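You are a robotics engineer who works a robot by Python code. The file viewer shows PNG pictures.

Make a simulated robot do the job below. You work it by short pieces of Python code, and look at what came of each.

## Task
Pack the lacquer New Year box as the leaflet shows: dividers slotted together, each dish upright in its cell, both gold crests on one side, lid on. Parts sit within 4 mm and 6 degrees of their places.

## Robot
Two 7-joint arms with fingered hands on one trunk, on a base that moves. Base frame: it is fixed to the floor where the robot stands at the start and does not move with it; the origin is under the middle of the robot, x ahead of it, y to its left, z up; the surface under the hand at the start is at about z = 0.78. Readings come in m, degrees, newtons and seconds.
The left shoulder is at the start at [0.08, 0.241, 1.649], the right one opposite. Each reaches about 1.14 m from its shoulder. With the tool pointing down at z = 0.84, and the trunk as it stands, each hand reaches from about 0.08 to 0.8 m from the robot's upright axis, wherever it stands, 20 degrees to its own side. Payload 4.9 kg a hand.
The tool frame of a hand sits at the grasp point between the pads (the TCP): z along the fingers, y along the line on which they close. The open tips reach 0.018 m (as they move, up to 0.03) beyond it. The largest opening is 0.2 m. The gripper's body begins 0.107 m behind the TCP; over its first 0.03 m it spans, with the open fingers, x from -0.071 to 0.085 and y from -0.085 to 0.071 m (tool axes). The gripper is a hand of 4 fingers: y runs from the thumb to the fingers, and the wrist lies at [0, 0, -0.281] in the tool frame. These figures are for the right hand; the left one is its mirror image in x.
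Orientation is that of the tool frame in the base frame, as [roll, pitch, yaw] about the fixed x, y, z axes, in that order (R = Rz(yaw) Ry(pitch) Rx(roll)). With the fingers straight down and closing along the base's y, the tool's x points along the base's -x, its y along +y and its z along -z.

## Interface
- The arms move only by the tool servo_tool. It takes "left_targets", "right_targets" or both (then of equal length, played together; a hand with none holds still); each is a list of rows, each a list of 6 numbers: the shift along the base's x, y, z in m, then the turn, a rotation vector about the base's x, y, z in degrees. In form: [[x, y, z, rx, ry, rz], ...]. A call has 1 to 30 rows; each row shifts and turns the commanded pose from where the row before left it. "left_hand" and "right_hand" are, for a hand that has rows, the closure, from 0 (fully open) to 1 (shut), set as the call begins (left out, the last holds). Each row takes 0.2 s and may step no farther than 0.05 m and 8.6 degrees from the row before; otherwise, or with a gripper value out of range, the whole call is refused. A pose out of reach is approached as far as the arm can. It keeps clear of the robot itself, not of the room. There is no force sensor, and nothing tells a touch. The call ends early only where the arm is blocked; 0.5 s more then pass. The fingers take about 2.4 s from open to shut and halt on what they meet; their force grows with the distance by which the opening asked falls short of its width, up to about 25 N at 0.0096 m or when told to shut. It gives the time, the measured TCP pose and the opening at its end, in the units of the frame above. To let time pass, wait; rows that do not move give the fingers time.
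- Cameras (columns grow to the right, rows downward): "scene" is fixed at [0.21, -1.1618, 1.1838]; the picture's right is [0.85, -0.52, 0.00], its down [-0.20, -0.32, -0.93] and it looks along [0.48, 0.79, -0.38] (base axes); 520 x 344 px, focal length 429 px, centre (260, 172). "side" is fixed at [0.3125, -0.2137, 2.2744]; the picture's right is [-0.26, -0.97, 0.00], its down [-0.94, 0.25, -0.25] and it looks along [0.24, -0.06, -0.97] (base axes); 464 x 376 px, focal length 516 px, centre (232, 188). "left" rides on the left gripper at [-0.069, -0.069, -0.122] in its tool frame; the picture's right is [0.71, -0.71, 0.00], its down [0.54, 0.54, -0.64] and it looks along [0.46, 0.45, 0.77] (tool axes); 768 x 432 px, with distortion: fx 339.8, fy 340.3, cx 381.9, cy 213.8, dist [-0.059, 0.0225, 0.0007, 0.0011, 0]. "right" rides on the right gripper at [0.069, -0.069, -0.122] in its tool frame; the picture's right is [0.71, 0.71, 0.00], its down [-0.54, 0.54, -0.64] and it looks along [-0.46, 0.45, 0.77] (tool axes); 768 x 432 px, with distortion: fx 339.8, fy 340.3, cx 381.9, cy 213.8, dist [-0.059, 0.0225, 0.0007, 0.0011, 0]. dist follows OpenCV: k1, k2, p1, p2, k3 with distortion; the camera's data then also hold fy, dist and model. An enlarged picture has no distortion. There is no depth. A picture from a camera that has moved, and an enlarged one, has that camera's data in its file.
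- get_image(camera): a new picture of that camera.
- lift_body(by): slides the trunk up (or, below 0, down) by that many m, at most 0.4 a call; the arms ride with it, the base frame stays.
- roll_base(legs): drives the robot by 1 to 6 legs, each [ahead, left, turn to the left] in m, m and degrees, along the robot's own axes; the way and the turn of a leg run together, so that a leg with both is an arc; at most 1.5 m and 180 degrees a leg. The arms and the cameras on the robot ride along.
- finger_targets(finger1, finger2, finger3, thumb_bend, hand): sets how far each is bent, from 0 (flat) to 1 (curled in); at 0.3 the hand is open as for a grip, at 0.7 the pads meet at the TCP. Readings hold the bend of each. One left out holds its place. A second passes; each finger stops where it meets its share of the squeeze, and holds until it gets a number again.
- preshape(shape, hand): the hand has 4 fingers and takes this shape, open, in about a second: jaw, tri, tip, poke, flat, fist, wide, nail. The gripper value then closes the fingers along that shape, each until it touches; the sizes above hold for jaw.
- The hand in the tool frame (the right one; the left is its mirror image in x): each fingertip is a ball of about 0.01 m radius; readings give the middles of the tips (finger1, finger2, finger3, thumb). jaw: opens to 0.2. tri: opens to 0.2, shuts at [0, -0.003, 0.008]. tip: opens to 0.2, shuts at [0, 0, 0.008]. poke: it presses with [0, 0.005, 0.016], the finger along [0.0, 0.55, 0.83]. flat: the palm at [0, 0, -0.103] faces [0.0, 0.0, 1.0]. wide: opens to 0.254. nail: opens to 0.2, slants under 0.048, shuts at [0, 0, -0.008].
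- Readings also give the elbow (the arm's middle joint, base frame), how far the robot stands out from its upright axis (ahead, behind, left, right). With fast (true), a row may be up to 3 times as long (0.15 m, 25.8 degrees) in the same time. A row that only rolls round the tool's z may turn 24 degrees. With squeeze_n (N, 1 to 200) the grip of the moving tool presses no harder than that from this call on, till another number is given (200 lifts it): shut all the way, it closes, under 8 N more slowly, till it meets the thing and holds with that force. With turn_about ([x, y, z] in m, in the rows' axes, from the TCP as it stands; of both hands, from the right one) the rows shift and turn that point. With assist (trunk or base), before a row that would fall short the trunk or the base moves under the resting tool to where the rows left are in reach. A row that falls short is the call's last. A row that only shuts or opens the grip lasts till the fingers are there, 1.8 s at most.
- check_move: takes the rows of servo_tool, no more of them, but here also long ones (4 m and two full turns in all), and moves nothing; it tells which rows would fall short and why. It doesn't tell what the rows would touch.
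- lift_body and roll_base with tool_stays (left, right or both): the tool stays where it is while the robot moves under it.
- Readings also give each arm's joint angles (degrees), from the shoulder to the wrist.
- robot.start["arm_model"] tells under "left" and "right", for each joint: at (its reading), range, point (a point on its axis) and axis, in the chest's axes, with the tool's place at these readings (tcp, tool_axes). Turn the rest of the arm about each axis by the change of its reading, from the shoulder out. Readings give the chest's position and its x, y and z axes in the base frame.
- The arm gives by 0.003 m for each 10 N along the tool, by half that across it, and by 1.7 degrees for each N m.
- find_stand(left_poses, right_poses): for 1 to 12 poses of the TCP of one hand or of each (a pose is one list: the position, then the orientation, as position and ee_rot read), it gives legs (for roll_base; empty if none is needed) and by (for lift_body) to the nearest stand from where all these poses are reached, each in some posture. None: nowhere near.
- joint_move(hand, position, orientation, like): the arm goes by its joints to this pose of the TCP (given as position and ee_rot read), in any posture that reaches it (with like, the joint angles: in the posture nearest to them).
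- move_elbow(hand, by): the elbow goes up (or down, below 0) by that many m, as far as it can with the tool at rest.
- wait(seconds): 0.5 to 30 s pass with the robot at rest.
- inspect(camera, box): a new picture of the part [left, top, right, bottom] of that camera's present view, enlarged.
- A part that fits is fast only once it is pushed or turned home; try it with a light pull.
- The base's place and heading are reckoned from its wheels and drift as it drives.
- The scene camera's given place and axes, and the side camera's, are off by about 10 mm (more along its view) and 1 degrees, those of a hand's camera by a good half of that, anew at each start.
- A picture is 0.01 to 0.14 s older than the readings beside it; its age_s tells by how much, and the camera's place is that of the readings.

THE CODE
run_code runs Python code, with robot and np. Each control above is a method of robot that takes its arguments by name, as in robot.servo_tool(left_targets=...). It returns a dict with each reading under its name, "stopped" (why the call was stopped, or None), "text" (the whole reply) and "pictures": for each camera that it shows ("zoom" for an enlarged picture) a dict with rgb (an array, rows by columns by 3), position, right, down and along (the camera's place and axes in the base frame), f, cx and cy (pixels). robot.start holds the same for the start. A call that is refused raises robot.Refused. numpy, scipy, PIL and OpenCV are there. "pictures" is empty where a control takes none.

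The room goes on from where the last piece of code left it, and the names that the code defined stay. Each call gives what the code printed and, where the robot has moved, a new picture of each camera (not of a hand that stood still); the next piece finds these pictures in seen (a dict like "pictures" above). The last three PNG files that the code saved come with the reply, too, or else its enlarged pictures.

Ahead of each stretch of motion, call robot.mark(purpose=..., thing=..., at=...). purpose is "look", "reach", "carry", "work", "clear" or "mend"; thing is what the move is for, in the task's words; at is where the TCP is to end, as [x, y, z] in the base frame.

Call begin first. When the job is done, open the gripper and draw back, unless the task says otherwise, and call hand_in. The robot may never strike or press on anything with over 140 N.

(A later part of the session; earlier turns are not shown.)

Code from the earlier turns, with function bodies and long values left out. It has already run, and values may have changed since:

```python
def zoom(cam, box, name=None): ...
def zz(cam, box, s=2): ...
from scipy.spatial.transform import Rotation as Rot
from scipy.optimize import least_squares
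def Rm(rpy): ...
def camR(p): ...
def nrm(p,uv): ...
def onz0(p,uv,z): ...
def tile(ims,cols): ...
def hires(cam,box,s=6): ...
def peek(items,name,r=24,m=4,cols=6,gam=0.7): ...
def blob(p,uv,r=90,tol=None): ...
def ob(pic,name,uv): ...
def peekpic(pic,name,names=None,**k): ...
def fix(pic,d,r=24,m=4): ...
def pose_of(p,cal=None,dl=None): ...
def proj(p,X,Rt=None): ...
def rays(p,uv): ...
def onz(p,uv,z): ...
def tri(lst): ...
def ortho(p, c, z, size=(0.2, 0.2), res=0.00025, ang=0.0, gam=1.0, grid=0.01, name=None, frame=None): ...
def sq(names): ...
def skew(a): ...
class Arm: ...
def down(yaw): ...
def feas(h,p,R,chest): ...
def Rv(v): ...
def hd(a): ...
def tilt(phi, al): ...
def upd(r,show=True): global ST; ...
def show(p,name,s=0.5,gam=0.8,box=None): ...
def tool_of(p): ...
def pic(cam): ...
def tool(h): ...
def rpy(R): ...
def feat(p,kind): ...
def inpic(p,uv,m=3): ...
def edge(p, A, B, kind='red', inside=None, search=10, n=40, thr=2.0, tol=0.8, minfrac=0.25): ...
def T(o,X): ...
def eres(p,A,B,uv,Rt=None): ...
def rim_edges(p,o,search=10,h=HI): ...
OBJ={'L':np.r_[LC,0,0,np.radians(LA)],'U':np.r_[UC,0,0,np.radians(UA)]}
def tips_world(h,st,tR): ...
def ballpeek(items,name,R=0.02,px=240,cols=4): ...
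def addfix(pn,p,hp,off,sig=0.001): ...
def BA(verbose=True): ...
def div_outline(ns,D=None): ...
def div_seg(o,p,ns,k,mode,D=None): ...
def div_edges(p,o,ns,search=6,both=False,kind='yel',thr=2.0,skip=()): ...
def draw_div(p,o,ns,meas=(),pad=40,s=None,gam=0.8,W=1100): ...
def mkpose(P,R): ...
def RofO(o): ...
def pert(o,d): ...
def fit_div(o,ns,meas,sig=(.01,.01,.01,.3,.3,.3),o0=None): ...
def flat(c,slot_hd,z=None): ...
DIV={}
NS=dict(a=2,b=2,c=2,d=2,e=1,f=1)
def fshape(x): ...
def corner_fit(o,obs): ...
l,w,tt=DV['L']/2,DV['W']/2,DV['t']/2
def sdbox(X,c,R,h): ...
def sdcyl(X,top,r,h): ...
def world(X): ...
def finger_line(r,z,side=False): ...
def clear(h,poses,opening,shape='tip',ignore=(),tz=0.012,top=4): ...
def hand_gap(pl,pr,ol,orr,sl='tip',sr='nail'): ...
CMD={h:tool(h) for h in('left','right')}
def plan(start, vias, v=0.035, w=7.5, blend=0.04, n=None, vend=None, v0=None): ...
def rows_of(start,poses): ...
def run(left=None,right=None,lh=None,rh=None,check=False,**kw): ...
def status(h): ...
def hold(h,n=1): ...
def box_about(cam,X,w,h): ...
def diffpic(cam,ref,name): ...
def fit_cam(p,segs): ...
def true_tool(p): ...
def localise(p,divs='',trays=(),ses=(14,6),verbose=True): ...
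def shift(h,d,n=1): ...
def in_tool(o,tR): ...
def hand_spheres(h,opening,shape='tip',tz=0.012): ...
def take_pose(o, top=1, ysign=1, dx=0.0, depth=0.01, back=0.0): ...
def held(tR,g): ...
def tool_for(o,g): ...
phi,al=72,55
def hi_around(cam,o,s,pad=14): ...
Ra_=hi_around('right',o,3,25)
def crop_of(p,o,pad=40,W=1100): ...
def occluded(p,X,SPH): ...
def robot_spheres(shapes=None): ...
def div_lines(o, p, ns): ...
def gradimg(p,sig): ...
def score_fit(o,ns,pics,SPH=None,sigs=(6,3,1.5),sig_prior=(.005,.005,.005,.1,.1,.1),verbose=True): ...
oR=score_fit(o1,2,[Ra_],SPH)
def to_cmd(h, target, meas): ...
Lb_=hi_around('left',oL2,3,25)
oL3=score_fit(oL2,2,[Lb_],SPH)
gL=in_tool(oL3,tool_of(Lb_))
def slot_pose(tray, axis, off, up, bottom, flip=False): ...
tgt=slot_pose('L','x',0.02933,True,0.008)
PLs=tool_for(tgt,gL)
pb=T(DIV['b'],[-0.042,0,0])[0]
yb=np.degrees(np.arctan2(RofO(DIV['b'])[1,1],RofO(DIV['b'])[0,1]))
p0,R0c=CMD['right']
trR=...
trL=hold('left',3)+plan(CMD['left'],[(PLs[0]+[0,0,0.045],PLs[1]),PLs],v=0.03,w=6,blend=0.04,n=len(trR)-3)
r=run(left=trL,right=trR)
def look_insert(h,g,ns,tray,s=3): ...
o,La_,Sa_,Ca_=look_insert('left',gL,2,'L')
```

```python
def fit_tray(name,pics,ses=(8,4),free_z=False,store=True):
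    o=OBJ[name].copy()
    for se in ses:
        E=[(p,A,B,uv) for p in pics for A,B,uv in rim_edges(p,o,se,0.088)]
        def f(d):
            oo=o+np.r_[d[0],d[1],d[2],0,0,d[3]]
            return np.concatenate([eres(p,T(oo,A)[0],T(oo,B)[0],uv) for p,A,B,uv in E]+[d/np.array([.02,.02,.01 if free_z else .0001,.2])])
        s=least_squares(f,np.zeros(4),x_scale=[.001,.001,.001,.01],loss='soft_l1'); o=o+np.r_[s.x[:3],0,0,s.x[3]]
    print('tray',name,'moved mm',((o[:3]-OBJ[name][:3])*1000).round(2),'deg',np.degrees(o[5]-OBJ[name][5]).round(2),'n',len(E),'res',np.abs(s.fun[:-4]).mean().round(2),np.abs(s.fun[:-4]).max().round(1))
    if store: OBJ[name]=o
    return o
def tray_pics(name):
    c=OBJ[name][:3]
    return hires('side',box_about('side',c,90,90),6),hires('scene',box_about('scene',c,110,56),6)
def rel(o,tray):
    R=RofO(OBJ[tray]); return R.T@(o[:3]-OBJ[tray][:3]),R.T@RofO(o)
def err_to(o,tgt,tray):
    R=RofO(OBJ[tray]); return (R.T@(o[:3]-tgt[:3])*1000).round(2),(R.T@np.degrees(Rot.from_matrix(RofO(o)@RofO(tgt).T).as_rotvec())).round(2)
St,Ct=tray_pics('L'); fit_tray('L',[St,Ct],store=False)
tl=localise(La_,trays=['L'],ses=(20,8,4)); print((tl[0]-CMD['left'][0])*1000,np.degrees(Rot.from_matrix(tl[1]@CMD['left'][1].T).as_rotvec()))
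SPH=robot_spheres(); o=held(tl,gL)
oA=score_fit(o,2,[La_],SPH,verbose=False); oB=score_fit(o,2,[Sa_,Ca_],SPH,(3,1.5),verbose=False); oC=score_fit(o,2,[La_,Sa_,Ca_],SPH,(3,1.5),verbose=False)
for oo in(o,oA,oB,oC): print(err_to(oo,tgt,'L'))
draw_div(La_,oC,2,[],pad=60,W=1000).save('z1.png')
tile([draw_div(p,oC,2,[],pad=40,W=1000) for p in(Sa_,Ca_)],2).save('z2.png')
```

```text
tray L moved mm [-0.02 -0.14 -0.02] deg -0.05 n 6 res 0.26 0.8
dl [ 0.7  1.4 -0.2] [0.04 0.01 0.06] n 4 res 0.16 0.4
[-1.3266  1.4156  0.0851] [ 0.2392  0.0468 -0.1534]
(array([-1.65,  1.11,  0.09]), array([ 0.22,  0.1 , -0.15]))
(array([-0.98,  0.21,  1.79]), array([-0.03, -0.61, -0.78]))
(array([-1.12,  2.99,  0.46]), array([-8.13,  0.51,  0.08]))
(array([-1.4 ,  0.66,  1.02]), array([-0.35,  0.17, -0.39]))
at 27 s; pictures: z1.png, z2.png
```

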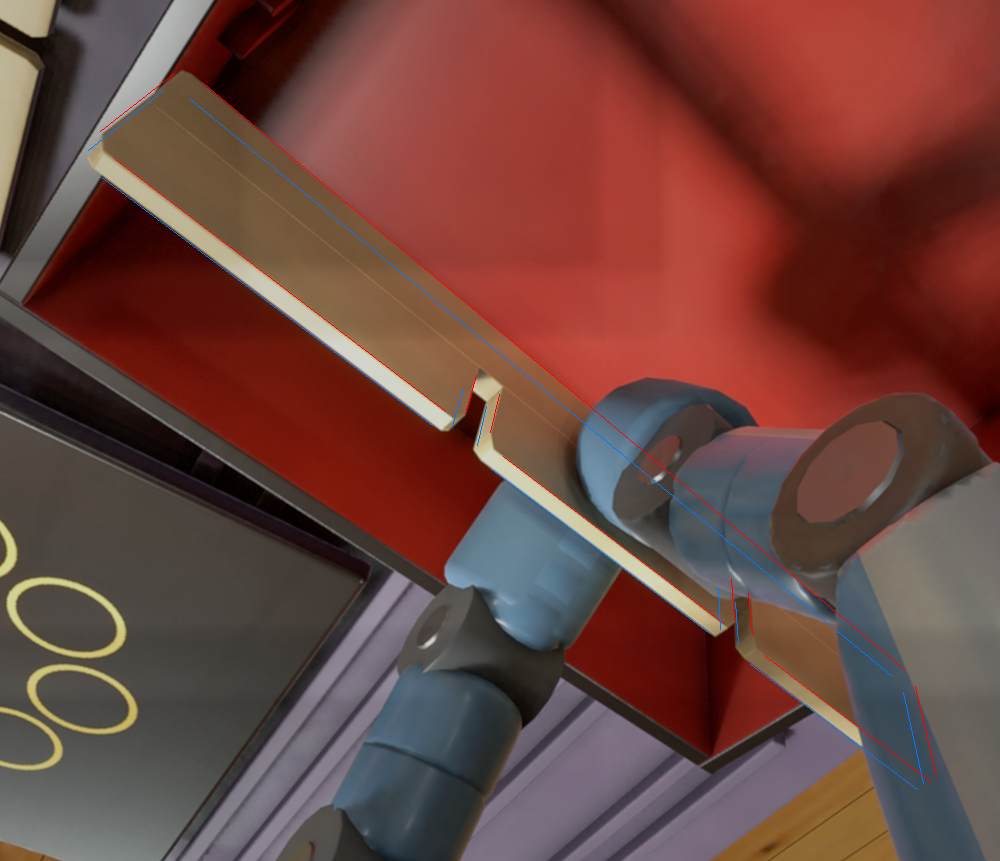

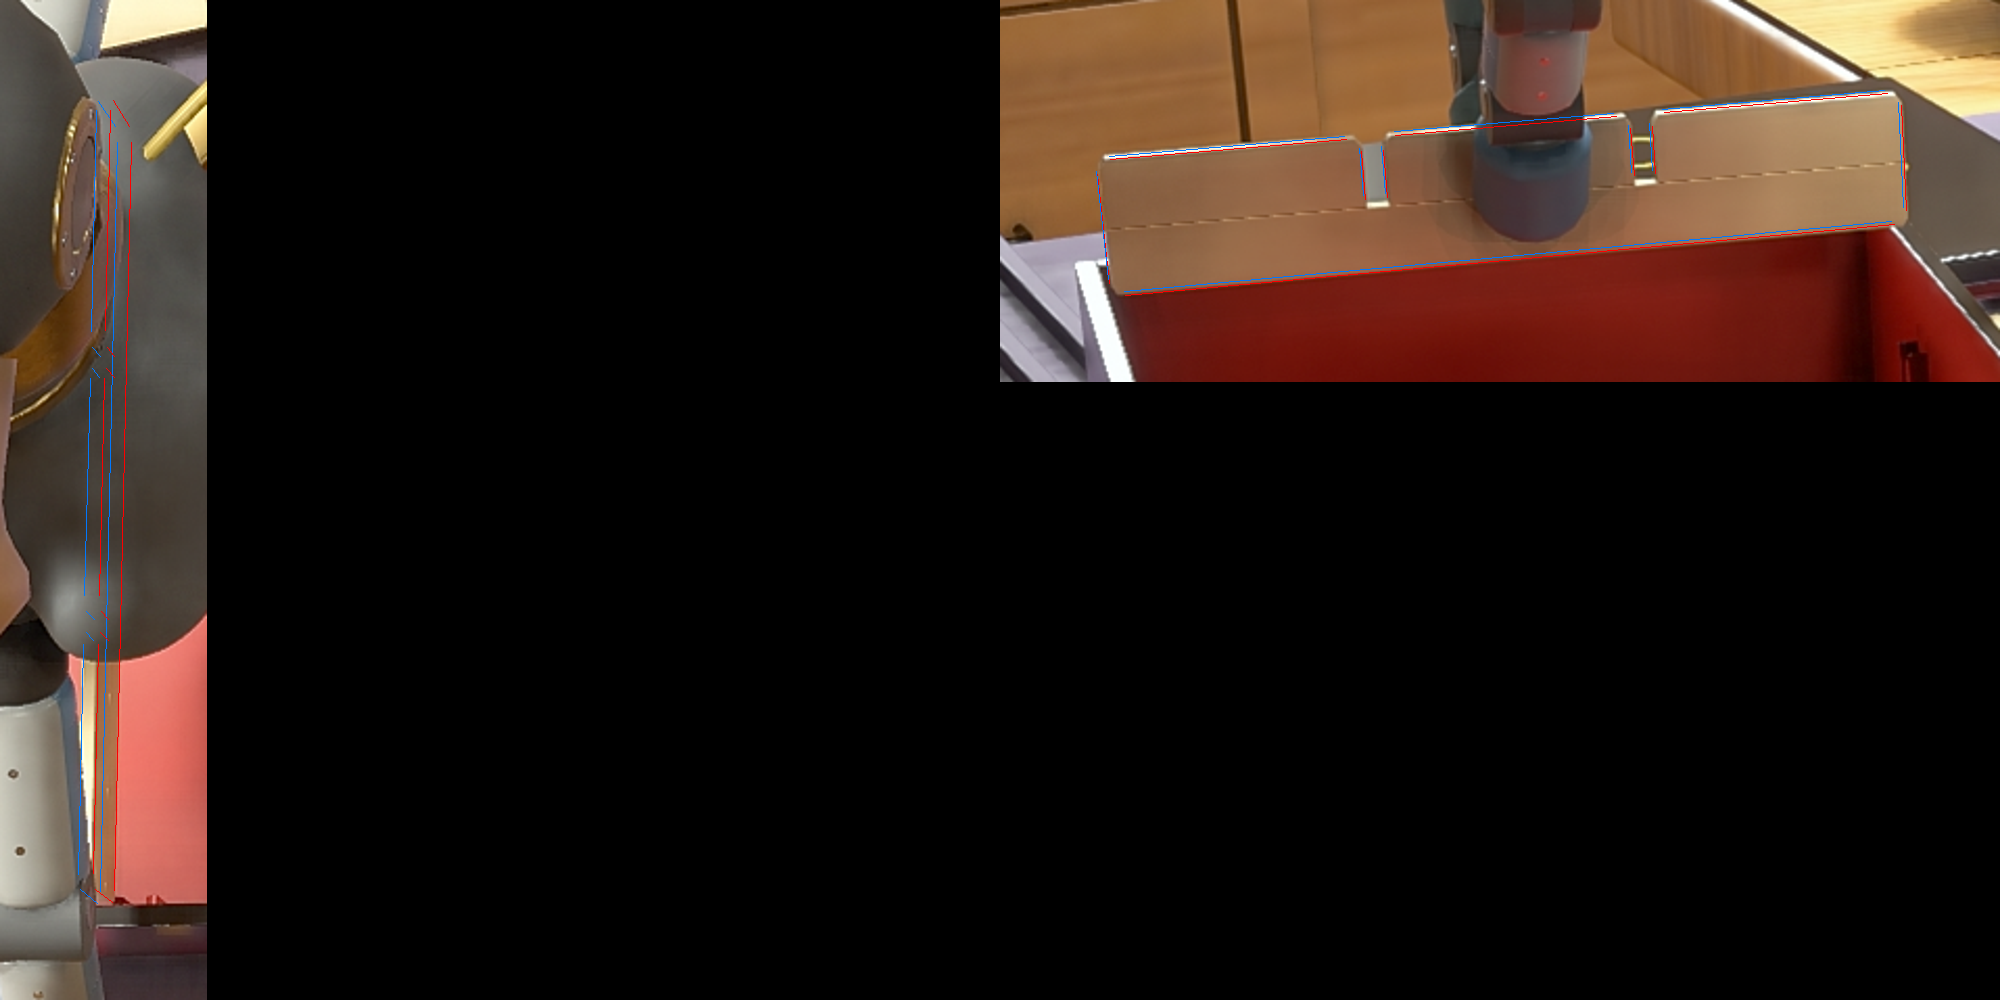

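```python
def cmd_for(h,o_now,o_tgt):
    # command that moves the held thing from its measured pose to the target
    p,R=CMD[h]; dR=RofO(o_tgt)@RofO(o_now).T
    return o_tgt[:3]+dR@(p-o_now[:3]),dR@R
gL=in_tool(oC,tl); print(gL)
t1=slot_pose('L','x',0.02933,True,0.004); t2=slot_pose('L','x',0.02933,True,-0.016)
c1,c2=cmd_for('left',oC,t1),cmd_for('left',oC,t2)
robot.mark(purpose='work',thing='first divider',at=(c2[0]-[0,0,0.036]).tolist())
r=run(left=plan(CMD['left'],[c1,c2],v=0.006,w=1,blend=0.001,v0=0.001,vend=0.001))
def measure_insert(h,ns,tray,tgt,g,pics=('hand','side','scene')):
    o,P,Sx,Cx=look_insert(h,g,ns,tray)
    tl=localise(P,trays=[tray],ses=(20,8,4)); SPH=robot_spheres(); o=held(tl,g)
    use=[p for n,p in(('hand',P),('side',Sx),('scene',Cx)) if n in pics]
    oA=score_fit(o,ns,[P],SPH,verbose=False); oC=score_fit(o,ns,use,SPH,(3,1.5),verbose=False)
    for n,oo in(('rigid',o),('hand',oA),('all',oC)): print(n,err_to(oo,tgt,tray))
    draw_div(P,oC,ns,[],pad=110,W=1000,gam=0.65).save('z1.png')
    tile([draw_div(p,oC,ns,[],pad=60,W=700) for p in(Sx,Cx)],2).save('z2.png')
    return o,oA,oC,tl
o,oA,oC,tl=measure_insert('left',2,'L',t2,gL)
```

```text
(array([ 0.0033, -0.0003,  0.0118]), array([[-0.9999,  0.0102, -0.0037],
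       [ 0.0039,  0.0123, -0.9999],
       [-0.0102, -0.9999, -0.0123]]))
left t=28.7 [ 0.6253 -0.0782  0.8569] err mm [-1.  -1.3  0.4] deg [-0.16  0.3  -0.17] open 0.1257 q [-16.5, 3.1, -5.7, 94.5, 0.1, -98.3, 98.0] chest z 1.5693
   tips [[-0.1401, 0.0002, -0.0104], [-0.0004, 0.0094, 0.008], [0.1404, 0.0006, -0.0099], [-0.0002, -0.0083, 0.0068]] [0.05, 0.7, 0.0, 0.7]
dl [-0.   2.4  0. ] [0.1  0.02 0.15] n 4 res 0.13 0.4
rigid (array([ 0.04, -0.29,  0.52]), array([-0.35,  0.2 ,  0.13]))
hand (array([ 0.54, -0.79,  1.5 ]), array([ 0.23, -0.71, -0.38]))
all (array([ 0.01, -0.15,  0.24]), array([-0.23,  0.54,  0.38]))
at 29 s; pictures: scene, left, side, z1.png, z2.png
```

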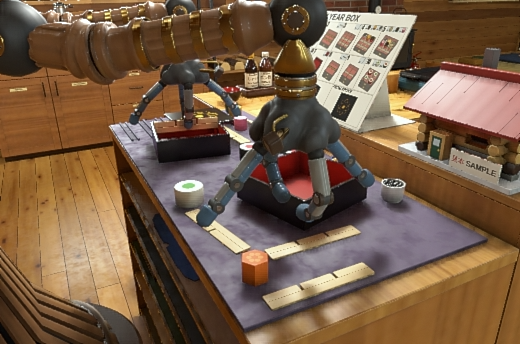

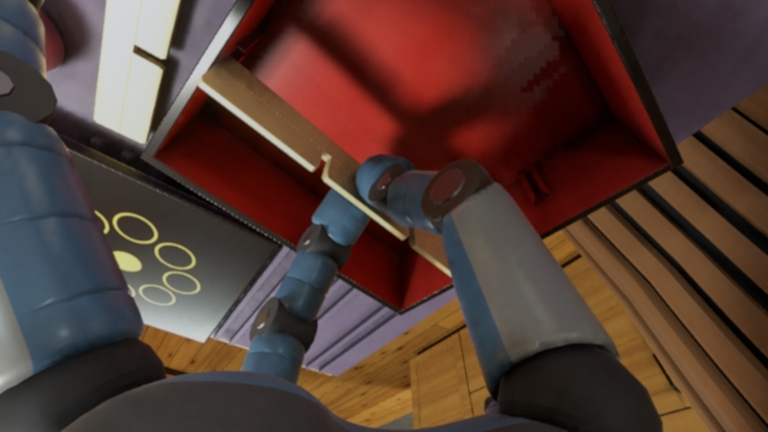

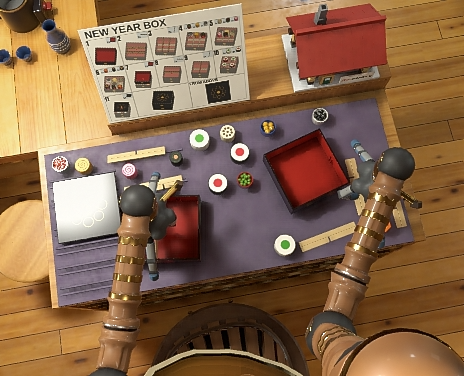

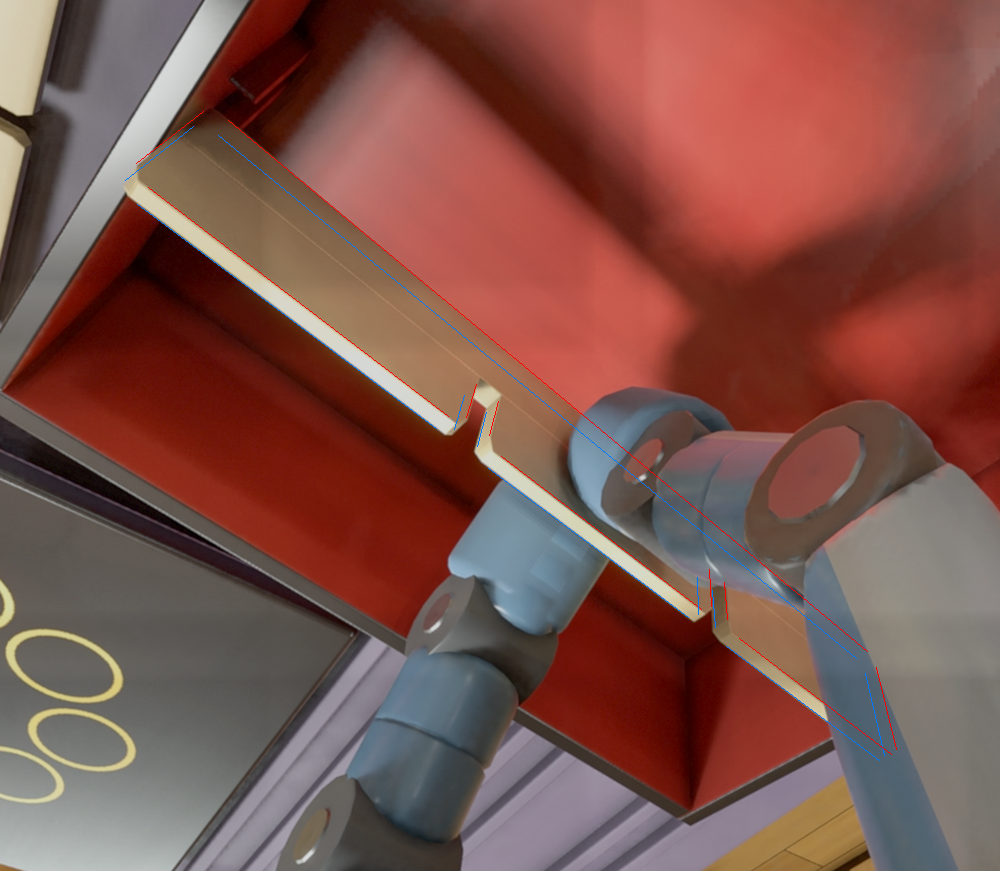

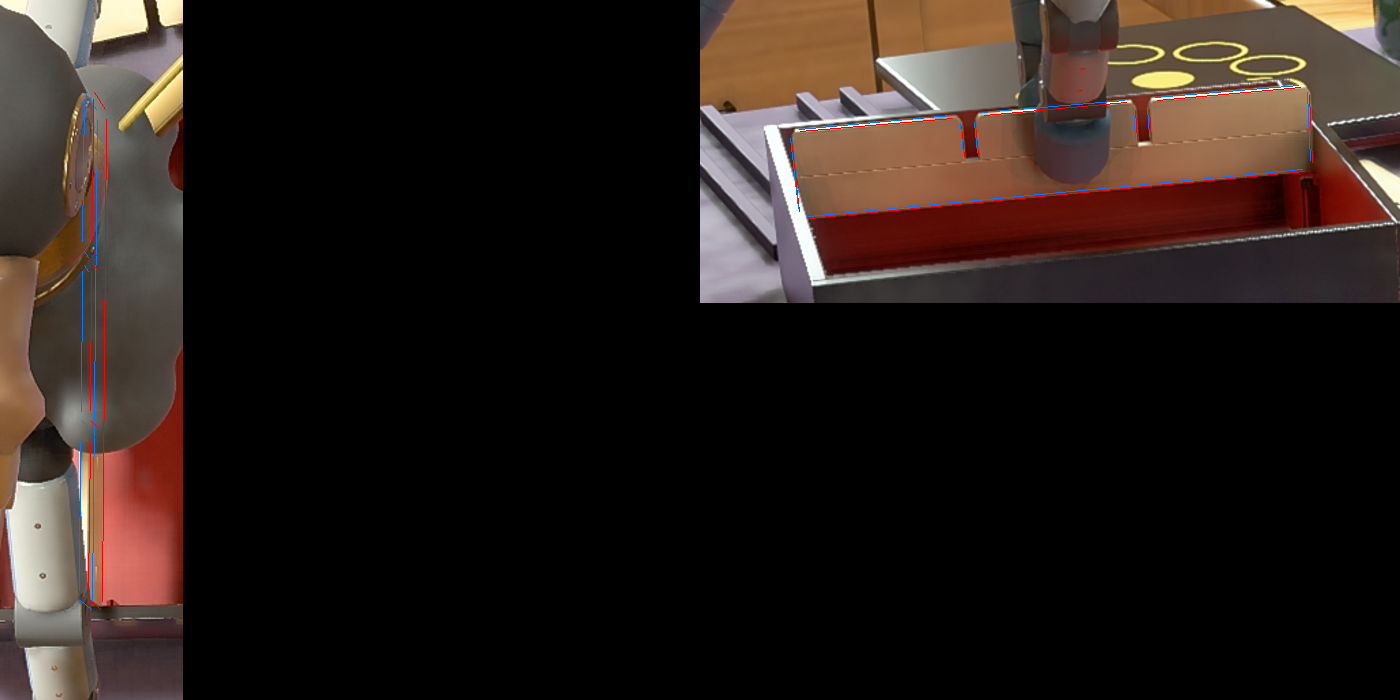

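```python
tr=plan(CMD['left'],[(CMD['left'][0]+[0,0,-0.0372],CMD['left'][1])],v=0.006,v0=0.002,vend=0.001)
print(clear('left',tr,0.003,'tip',tz=0.008))
r=run(left=tr)
t3=slot_pose('L','x',0.02933,True,-0.053)
o,oA,oC,tl=measure_insert('left',2,'L',t3,gL,pics=('hand','side'))
```

```text
[('L', np.float64(7.0), 'f3', 6), ('mat', np.float64(11.7), 'f3', 6), ('kelp', np.float64(51.0), 'f2', 6), ('pink', np.float64(61.9), 'f2', 6)]
left t=30.5 [ 0.6259 -0.0781  0.8195] err mm [-0.4 -1.3  0.2] deg [-0.19  0.03 -0.19] open 0.1257 q [-16.5, 3.1, -5.8, 89.5, 0.1, -92.9, 98.1] chest z 1.5693
   tips [[-0.1401, 0.0002, -0.0104], [-0.0004, 0.0094, 0.008], [0.1404, 0.0006, -0.0099], [-0.0002, -0.0083, 0.0068]] [0.05, 0.7, 0.0, 0.7]
dl [-0.2  2.1  0.7] [0.03 0.01 0.19] n 3 res 0.1 0.3
rigid (array([ 0.59, -0.66,  0.69]), array([-0.39, -0.11,  0.16]))
hand (array([ 1.38, -1.46,  2.41]), array([ 1.01, -1.05, -0.76]))
all (array([ 0.82, -1.12,  1.59]), array([0.35, 0.3 , 0.14]))
at 31 s; pictures: scene, left, side, z1.png, z2.png
```

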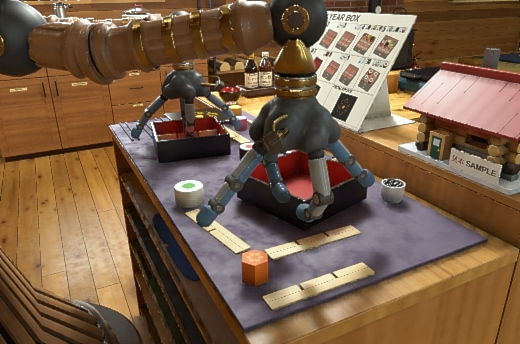

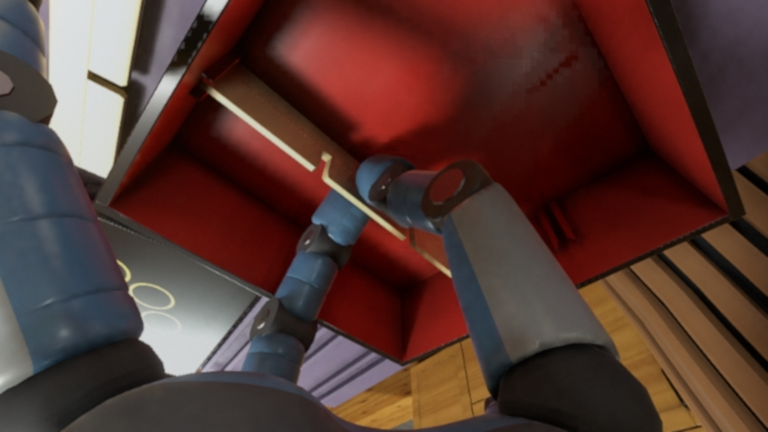

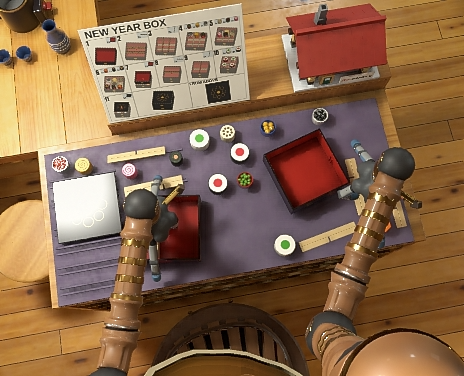

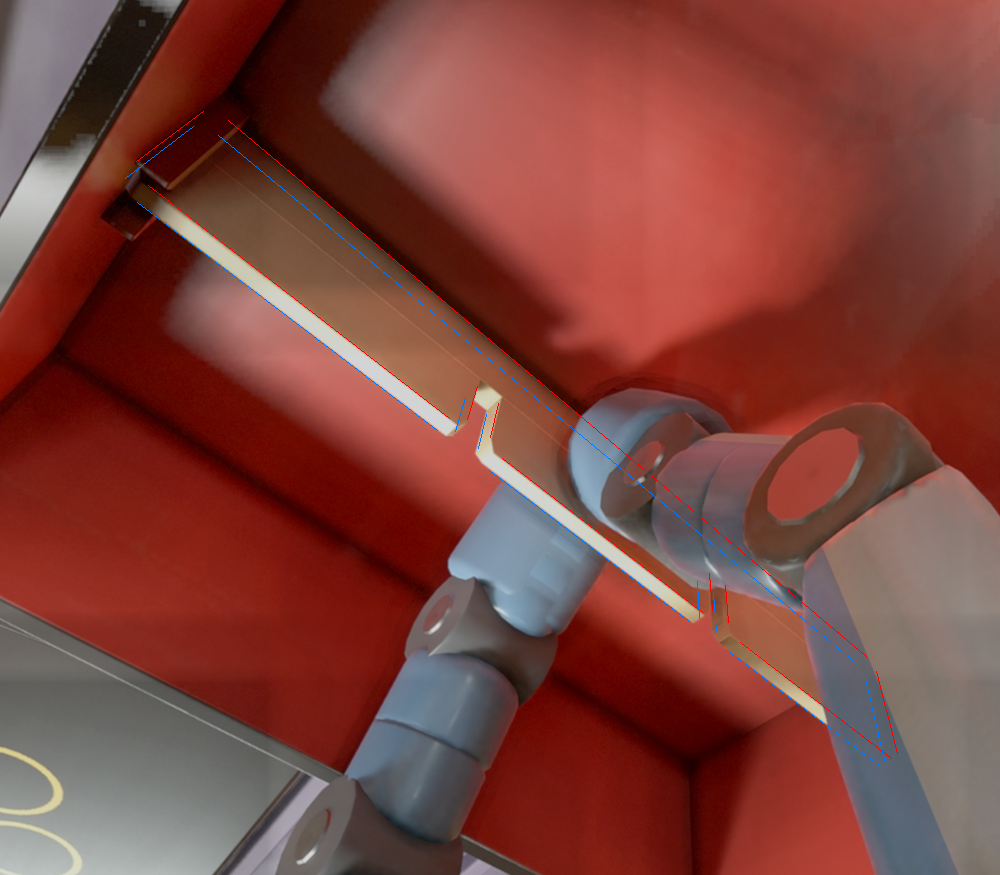

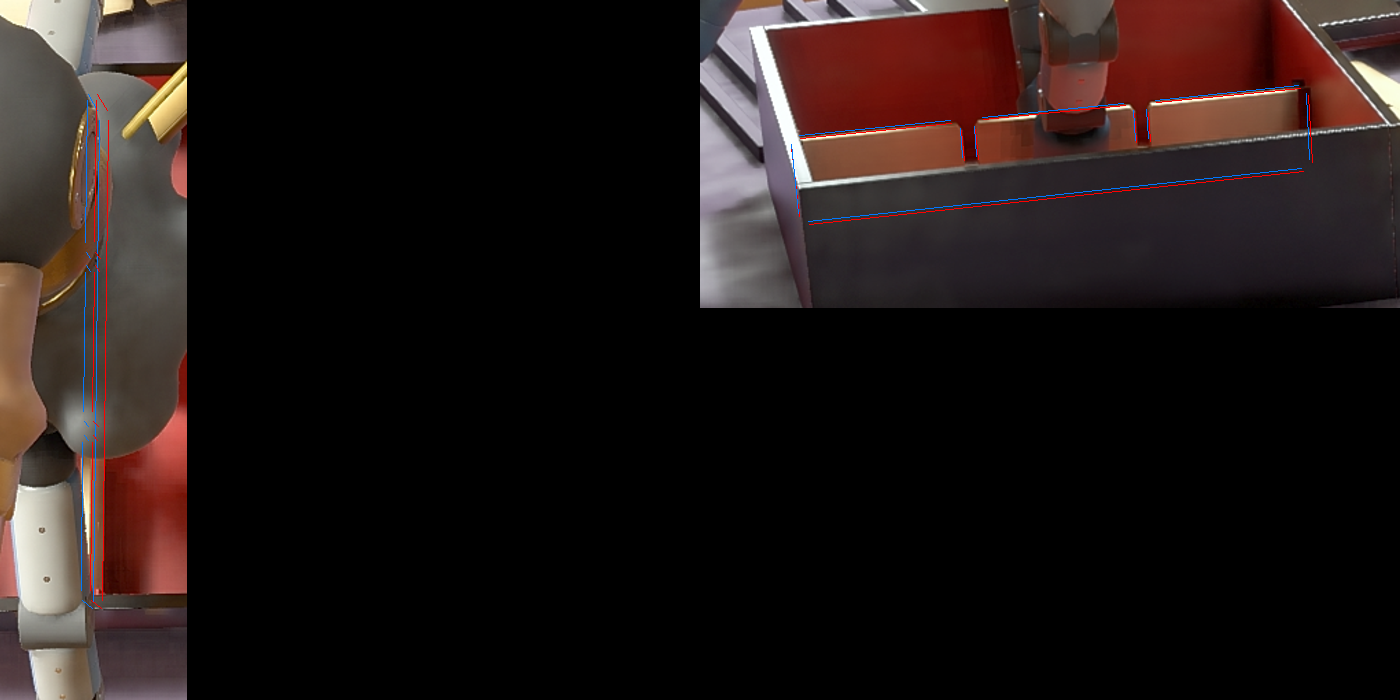

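```python
robot.mark(purpose='clear',thing='first divider',at=(CMD['left'][0]+[0,0,0.09]).tolist())
r=upd(robot.finger_targets(finger2=0.635,thumb_bend=0.635,hand='left')); status('left')
R4=hires('right',[150,0,680,420],3)
t4=localise(R4,'cf',['U'],ses=(16,6)); print((t4[0]-CMD['right'][0])*1000,np.degrees(Rot.from_matrix(t4[1]@CMD['right'][1].T).as_rotvec()))
def refit_flat(k,pics,ses=(14,6)):
    o=DIV[k]
    for se in ses:
        m=[e for p in pics for e in div_edges(p,o,NS[k],se,both='face')]; o,r,sd=fit_div(o,NS[k],m,(.01,.01,.0003,.001,.001,.1),DIV[k])
    print(k,'moved',((o[:3]-DIV[k][:3])*1000).round(1),np.degrees(o[5]-DIV[k][5]).round(2),'n',len(m),'res',np.abs(np.concatenate(r)).mean().round(2) if m else None)
    return o
ob_=refit_flat('b',[R4]); draw_div(R4,ob_,2,[],pad=60,W=700).save('z1.png')
```

```text
left t=31.8 [ 0.6243 -0.0775  0.8203] err mm [-2.  -0.7  1. ] deg [ 0.03  0.08 -0.09] open 0.128 q [-16.5, 3.0, -5.8, 89.5, 0.0, -92.9, 98.2] chest z 1.5697
   tips [[-0.1401, 0.0002, -0.0104], [-0.0003, 0.024, 0.0066], [0.1404, 0.0006, -0.0099], [0.0001, -0.0268, 0.0081]] [0.05, 0.65, 0.0, 0.63]
dl [-0.1  0.4  0.2] [-0.09  0.03  0.01] n 15 res 0.42 2.0
[-0.297   0.5484  1.0213] [ 0.1632 -0.1063  0.0076]
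b moved [ 0.  -0.3  0.2] -0.02 n 9 res 0.28
at 32 s; pictures: scene, side, z1.png
```

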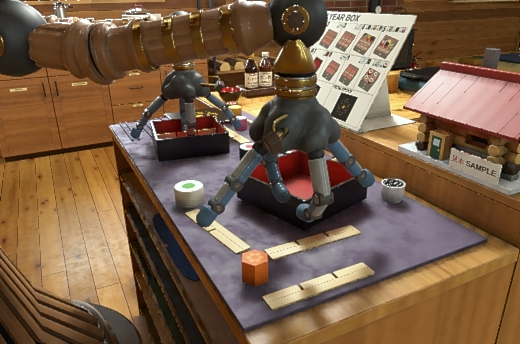

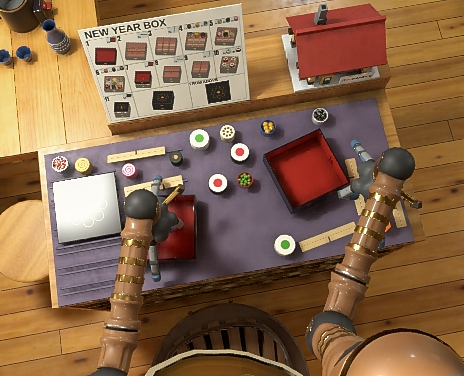

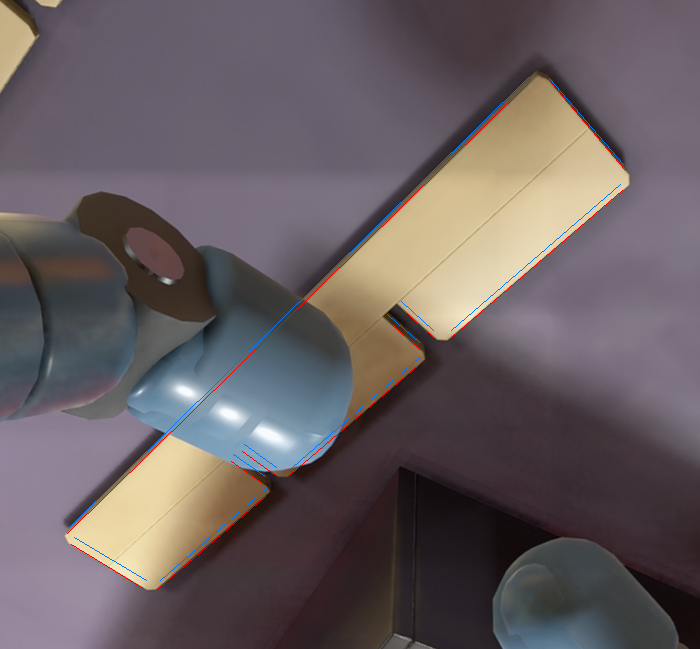

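```python
off=t4[0]-CMD['right'][0]
g=np.r_[pb[:2],0.7877]-off
robot.mark(purpose='reach',thing='second divider',at=g.tolist())
trR=plan(CMD['right'],[(g,down(yb))],v=0.02,vend=0.001)
trL=plan(CMD['left'],[(CMD['left'][0]+[0,0,0.095],CMD['left'][1])],v=0.025,n=len(trR))
print(len(trR),clear('right',trR,0.0416,'nail'))
r=run(left=trL,right=trR)
R5=hires('right',[200,60,560,330],3); t5=localise(R5,'',['U'],ses=(16,6)) if 0 else None
ob2=refit_flat('b',[R5]); print(in_tool(ob2,tool_of(R5))[0]); draw_div(R5,ob2,2,[],pad=120,W=800).save('z1.png')
L5=hires('left',[110,0,640,380],2); show(L5,'z2.png',1,0.65)
```

```text
6 [('mat', np.float64(-3.8), 'f1', 5), ('U', np.float64(13.4), 'f1', 5), ('carrot', np.float64(15.3), 'f0', 5), ('beans', np.float64(106.9), 'f2', 5)]
left t=34.2 [ 0.6253 -0.0769  0.9158] err mm [-1.  -0.   1.5] deg [-0.1  -0.02 -0.24] open 0.128 q [-16.4, 3.7, -5.8, 101.9, 0.1, -106.0, 98.1] chest z 1.5698
   tips [[-0.1401, 0.0002, -0.0104], [0.0004, 0.0264, 0.0087], [0.1404, 0.0006, -0.0099], [0.0001, -0.0268, 0.0081]] [0.05, 0.63, 0.0, 0.63]
right t=34.2 [ 0.5547 -0.6696  0.7891] err mm [-0.6  0.6  2.4] deg [ 0.09 -0.08 -0.05] open 0.0421 q [20.3, 2.4, 18.4, 86.2, -0.5, -88.3, -123.4] chest z 1.5698
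   tips [[0.146, 0.0012, -0.0133], [0.0004, 0.0299, -0.0079], [-0.1452, 0.0006, -0.0119], [0.0004, -0.0298, -0.0073]] [0.0, 0.67, 0.0, 0.57]
b moved [-0.  -0.4  0.4] -0.1 n 10 res 0.23
[-0.0423 -0.0004 -0.0011]
at 34 s; pictures: scene, right, left, side, z1.png, z2.png
```

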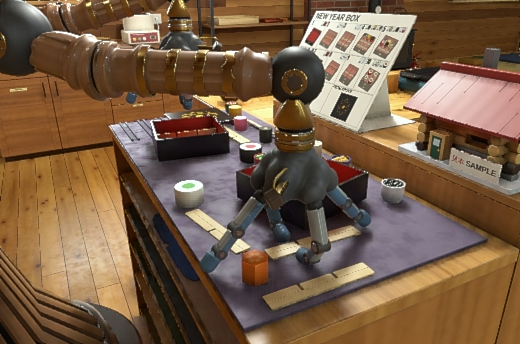

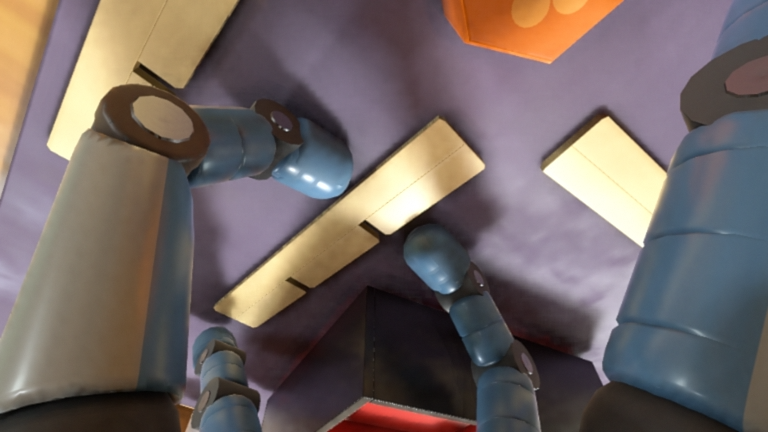

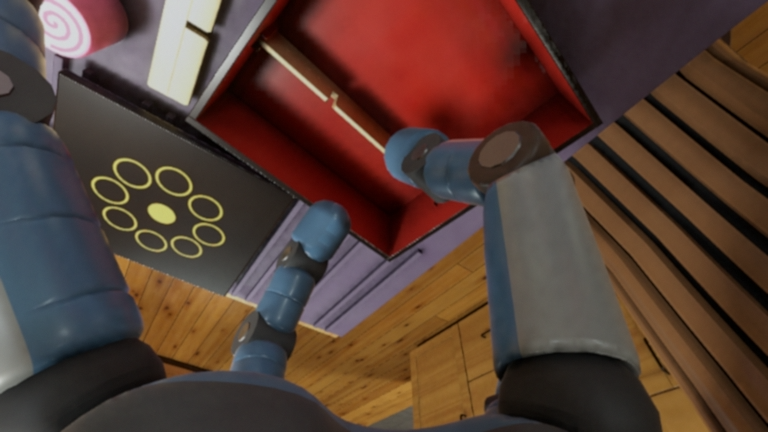

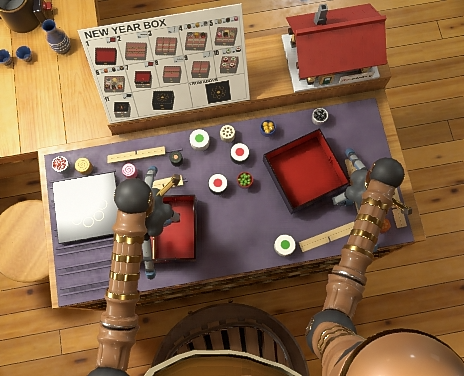

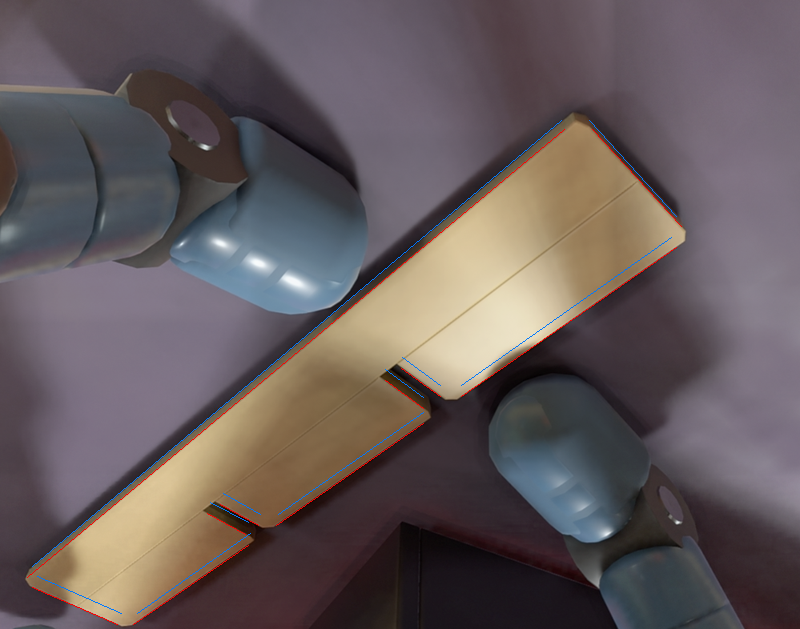

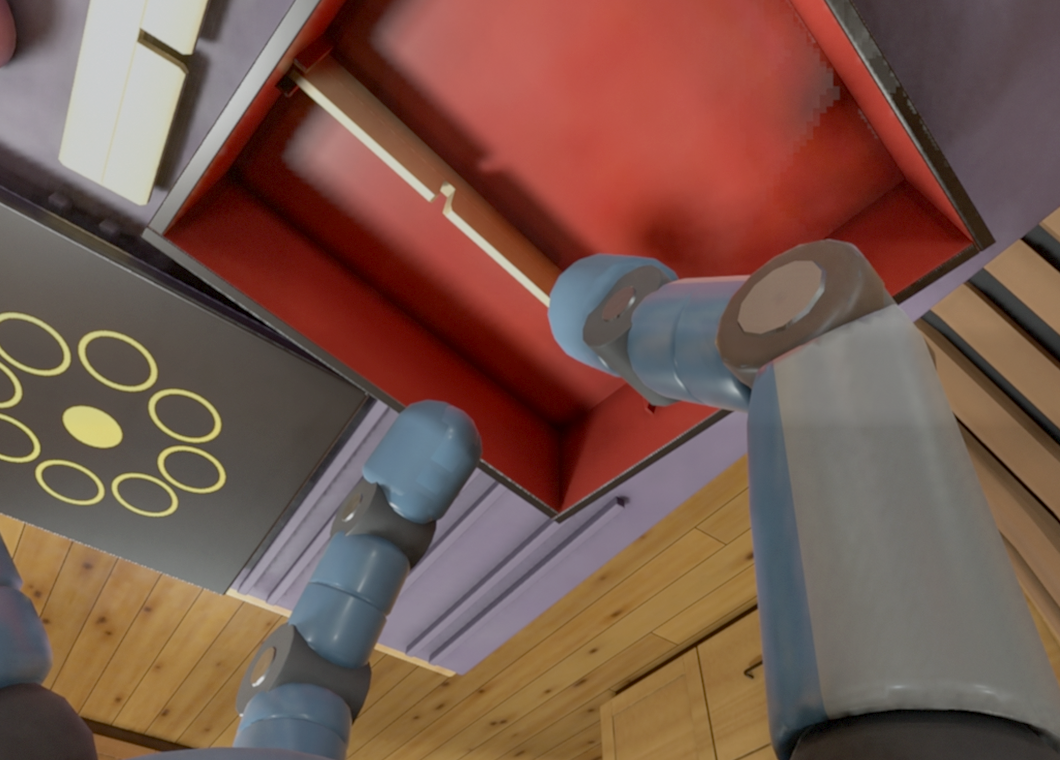

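```python
run(right=hold('right'),rh=1.0,squeeze_n=5)
robot.mark(purpose='carry',thing='second divider',at=[0.56,-0.30,0.94])
run(right=shift('right',[0,0,0.024],3))
gA=(np.array([-0.0415,-0.0003,0.0058]),in_tool(oR,tool_of(Ra_))[1])
o=held(tool('right'),gA); P=hi_around('right',o,3,25); SPH=robot_spheres()
o2=score_fit(o,2,[P],SPH,(10,5,2)); print(in_tool(o2,tool_of(P))); draw_div(P,o2,2,[],pad=80,W=900).save('z1.png')
```

```text
right t=34.9 [ 0.5548 -0.6695  0.7891] err mm [-0.5  0.7  2.4] deg [ 0.13 -0.09 -0.04] open 0.0275 q [20.3, 2.4, 18.4, 86.2, -0.5, -88.3, -123.4] chest z 1.5697
   tips [[0.146, 0.0012, -0.0133], [0.0001, 0.0228, -0.008], [-0.1446, 0.0004, -0.0112], [0.0002, -0.0233, -0.0079]] [0.0, 0.71, 0.0, 0.6]
right t=36.0 [ 0.555  -0.6701  0.8132] err mm [-0.3  0.1  2.5] deg [ 0.11 -0.15 -0.01] open 0.0241 q [20.2, 2.0, 18.4, 89.8, -0.4, -91.6, -123.2] chest z 1.5697
   tips [[0.1282, -0.0006, 0.001], [-0.0005, 0.0214, -0.0085], [-0.1337, -0.0001, -0.0035], [0.0004, -0.0217, -0.0077]] [0.16, 0.71, 0.14, 0.6]
10 -147.6 -147.6 [1.2865 0.4284 2.0051] [-0.4916 -4.5689  0.1019]
5 -145.7 -145.7 [1.3203 0.4249 1.826 ] [ 0.5647 -4.4308  0.1614]
2 -137.9 -137.9 [1.4481 0.4357 1.8886] [ 0.0663 -4.3816  0.206 ]
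(array([-0.0432,  0.0001,  0.0041]), array([[-0.9989, -0.0018, -0.0468],
       [-0.0014,  1.    , -0.0083],
       [ 0.0469, -0.0082, -0.9989]]))
at 36 s; pictures: scene, right, side, z1.png
```

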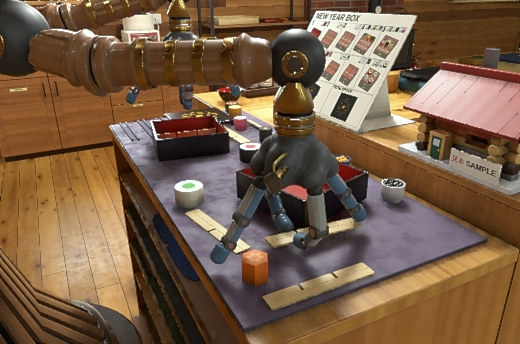

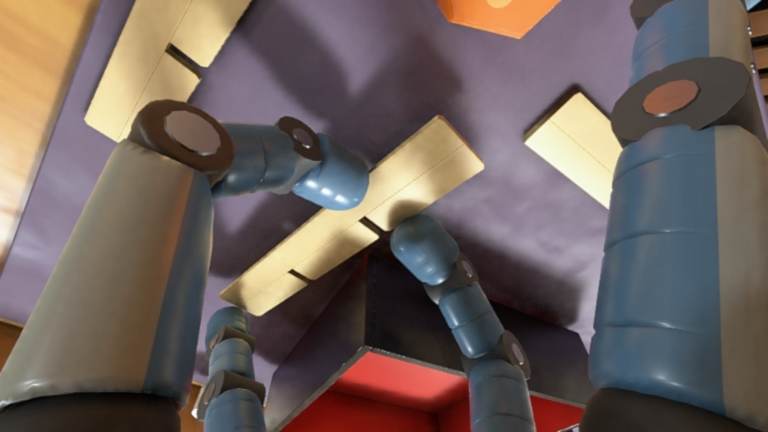

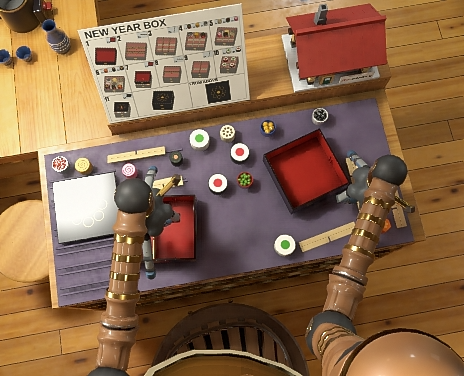

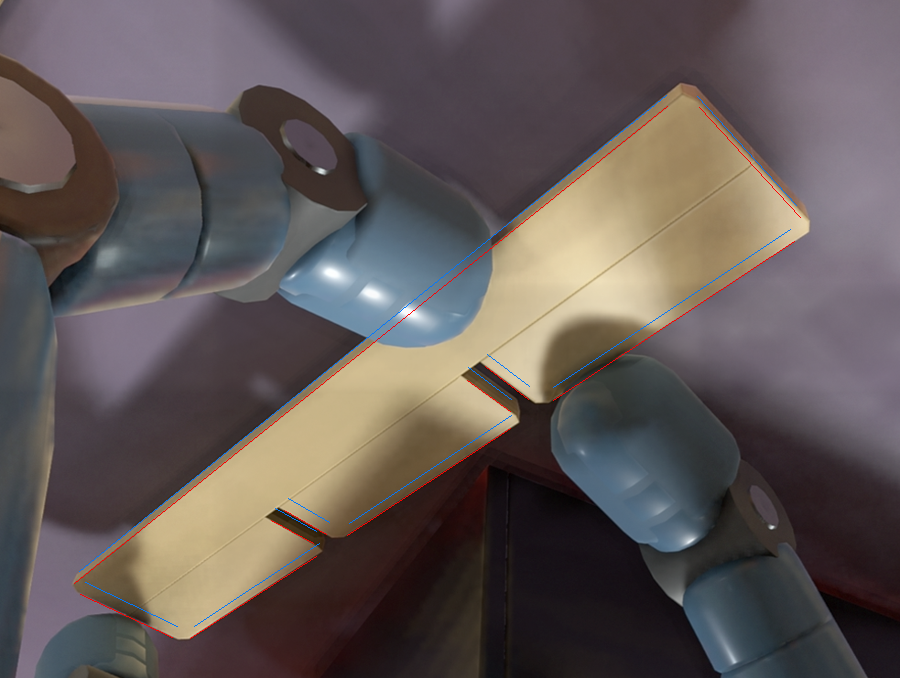

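```python
gA=in_tool(o2,tool_of(P))
oh=mkpose([0.60,-0.32,0.93],tilt(phi,al)@RofO(flat([0,0],phi)))
PR=tool_for(oh,gA); PL0=take_pose(oh,dx=0.006,back=0.055)
p0,R0c=CMD['right']
trR=plan(CMD['right'],[(p0+[-0.005,-0.005,0.105],R0c),(PR[0]+[-0.02,-0.12,0.005],tilt(phi,40)@down(phi)),PR],v=0.04,w=6,blend=0.05)
trL=plan(CMD['left'],[(PL0[0]+[0.01,0.09,0.0],tilt(phi,-25)@down(phi)),PL0],v=0.03,w=6,n=len(trR),blend=0.06)
def plate_clear(tr,g,ignore=('mat',)):
    X=np.array([[x,y,0] for x in np.linspace(-l,l,12) for y in(-w,w)]); best=(9,)
    for i,pr in enumerate(tr):
        for n,v in world(T(held(pr,g),X)).items():
            if n not in ignore and v.min()<best[0]: best=(v.min().round(4),n,i)
    return best
print(len(trR),clear('right',trR,0.025,'nailin'),clear('left',trL,0.033,'tip'),plate_clear(trR,gA),min(hand_gap(a,b,0.033,0.025,'tip','nailin') for a,b in zip(trL,trR)))
robot.mark(purpose='carry',thing='second divider',at=PR[0].tolist())
r=run(left=trL,right=trR)
def measure_handover(holder,taker,g,ns):
    o=held(tool(holder),g); SPH=robot_spheres()
    Ph=hi_around(holder,o,3,25); Pt=hi_around(taker,o,3,25); Sx=hi_around('side',o,6); Cx=hi_around('scene',o,6)
    for p in(Sx,Cx): p['blur']=0.6
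    oH=score_fit(o,ns,[Ph],SPH,(12,6,3,1.5),(.005,.005,.005,.15,.15,.1),verbose=False)
    oW=score_fit(oH,ns,[Sx,Cx],SPH,(4,2),(.003,.003,.003,.03,.03,.03),verbose=False); oT=score_fit(oH,ns,[Pt],SPH,(6,3,1.5),(.003,.003,.003,.03,.03,.03),verbose=False)
    for n,oo in(('prior',o),('holder',oH),('fixed',oW),('taker',oT)): print(n,oo[:3],np.degrees(Rot.from_matrix(RofO(oH).T@RofO(oo)).as_rotvec()).round(2))
    print(in_tool(oH,tool_of(Ph)))
    tile([draw_div(Ph,oH,ns,[],pad=60,W=700),draw_div(Pt,oT,ns,[],pad=60,W=700)],2).save('z1.png')
    tile([draw_div(p,oW,ns,[],pad=40,W=500) for p in(Sx,Cx)],2).save('z2.png')
    return oH,oW,oT,tool_of(Ph),tool_of(Pt)
oH,oW,oT,mH,mT=measure_handover('right','left',gA,2)
```

```text
16 [('U', np.float64(18.8), 'f1', 0), ('mat', np.float64(20.3), 'f0', 0), ('carrot', np.float64(21.5), 'f0', 0), ('G1', np.float64(70.4), 'f3', 14)] [('L', np.float64(57.5), 'f1', 0), ('kelp', np.float64(103.0), 'f2', 0), ('mat', np.float64(105.2), 'f1', 0), ('lid', np.float64(114.0), 'f1', 0)] (np.float64(0.0187), 'U', 0) (np.float64(24.9), 'f3', 'f1')
left t=39.7 [ 0.6175 -0.2863  0.9856] err mm [-0.3 -1.6 -0.1] deg [ 0.17 -0.15 -0.2 ] open 0.128 q [-22.1, 11.5, -4.3, 95.1, 35.7, -98.6, 106.2] chest z 1.5681
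   tips [[-0.1401, 0.0002, -0.0104], [0.0004, 0.0264, 0.0087], [0.1404, 0.0006, -0.0099], [0.0001, -0.0268, 0.0081]] [0.05, 0.63, 0.0, 0.63]
right t=39.7 [ 0.5576 -0.3076  0.9341] err mm [-0.6  0.7  3.1] deg [ 0.05 -0.06 -0.14] open 0.0239 q [20.7, -17.0, 3.7, 108.1, 55.7, -92.9, -92.7] chest z 1.5681
   tips [[0.1309, -0.0003, -0.0013], [-0.0005, 0.0214, -0.0085], [-0.1248, 0.0003, 0.0034], [0.0006, -0.0208, -0.0081]] [0.15, 0.71, 0.18, 0.6]
prior [ 0.5993 -0.3194  0.9331] [ 2.2  -3.37  0.11]
holder [ 0.5985 -0.3185  0.9317] [0. 0. 0.]
fixed [ 0.5975 -0.3178  0.9306] [2.44 0.38 0.11]
taker [ 0.5975 -0.3206  0.9299] [ 2.15  0.59 -0.46]
(array([-0.042 , -0.0008,  0.0053]), array([[-0.9944, -0.0007, -0.1056],
       [-0.0039,  0.9995,  0.0299],
       [ 0.1056,  0.0302, -0.994 ]]))
at 40 s; pictures: scene, right, left, side, z1.png, z2.png
```

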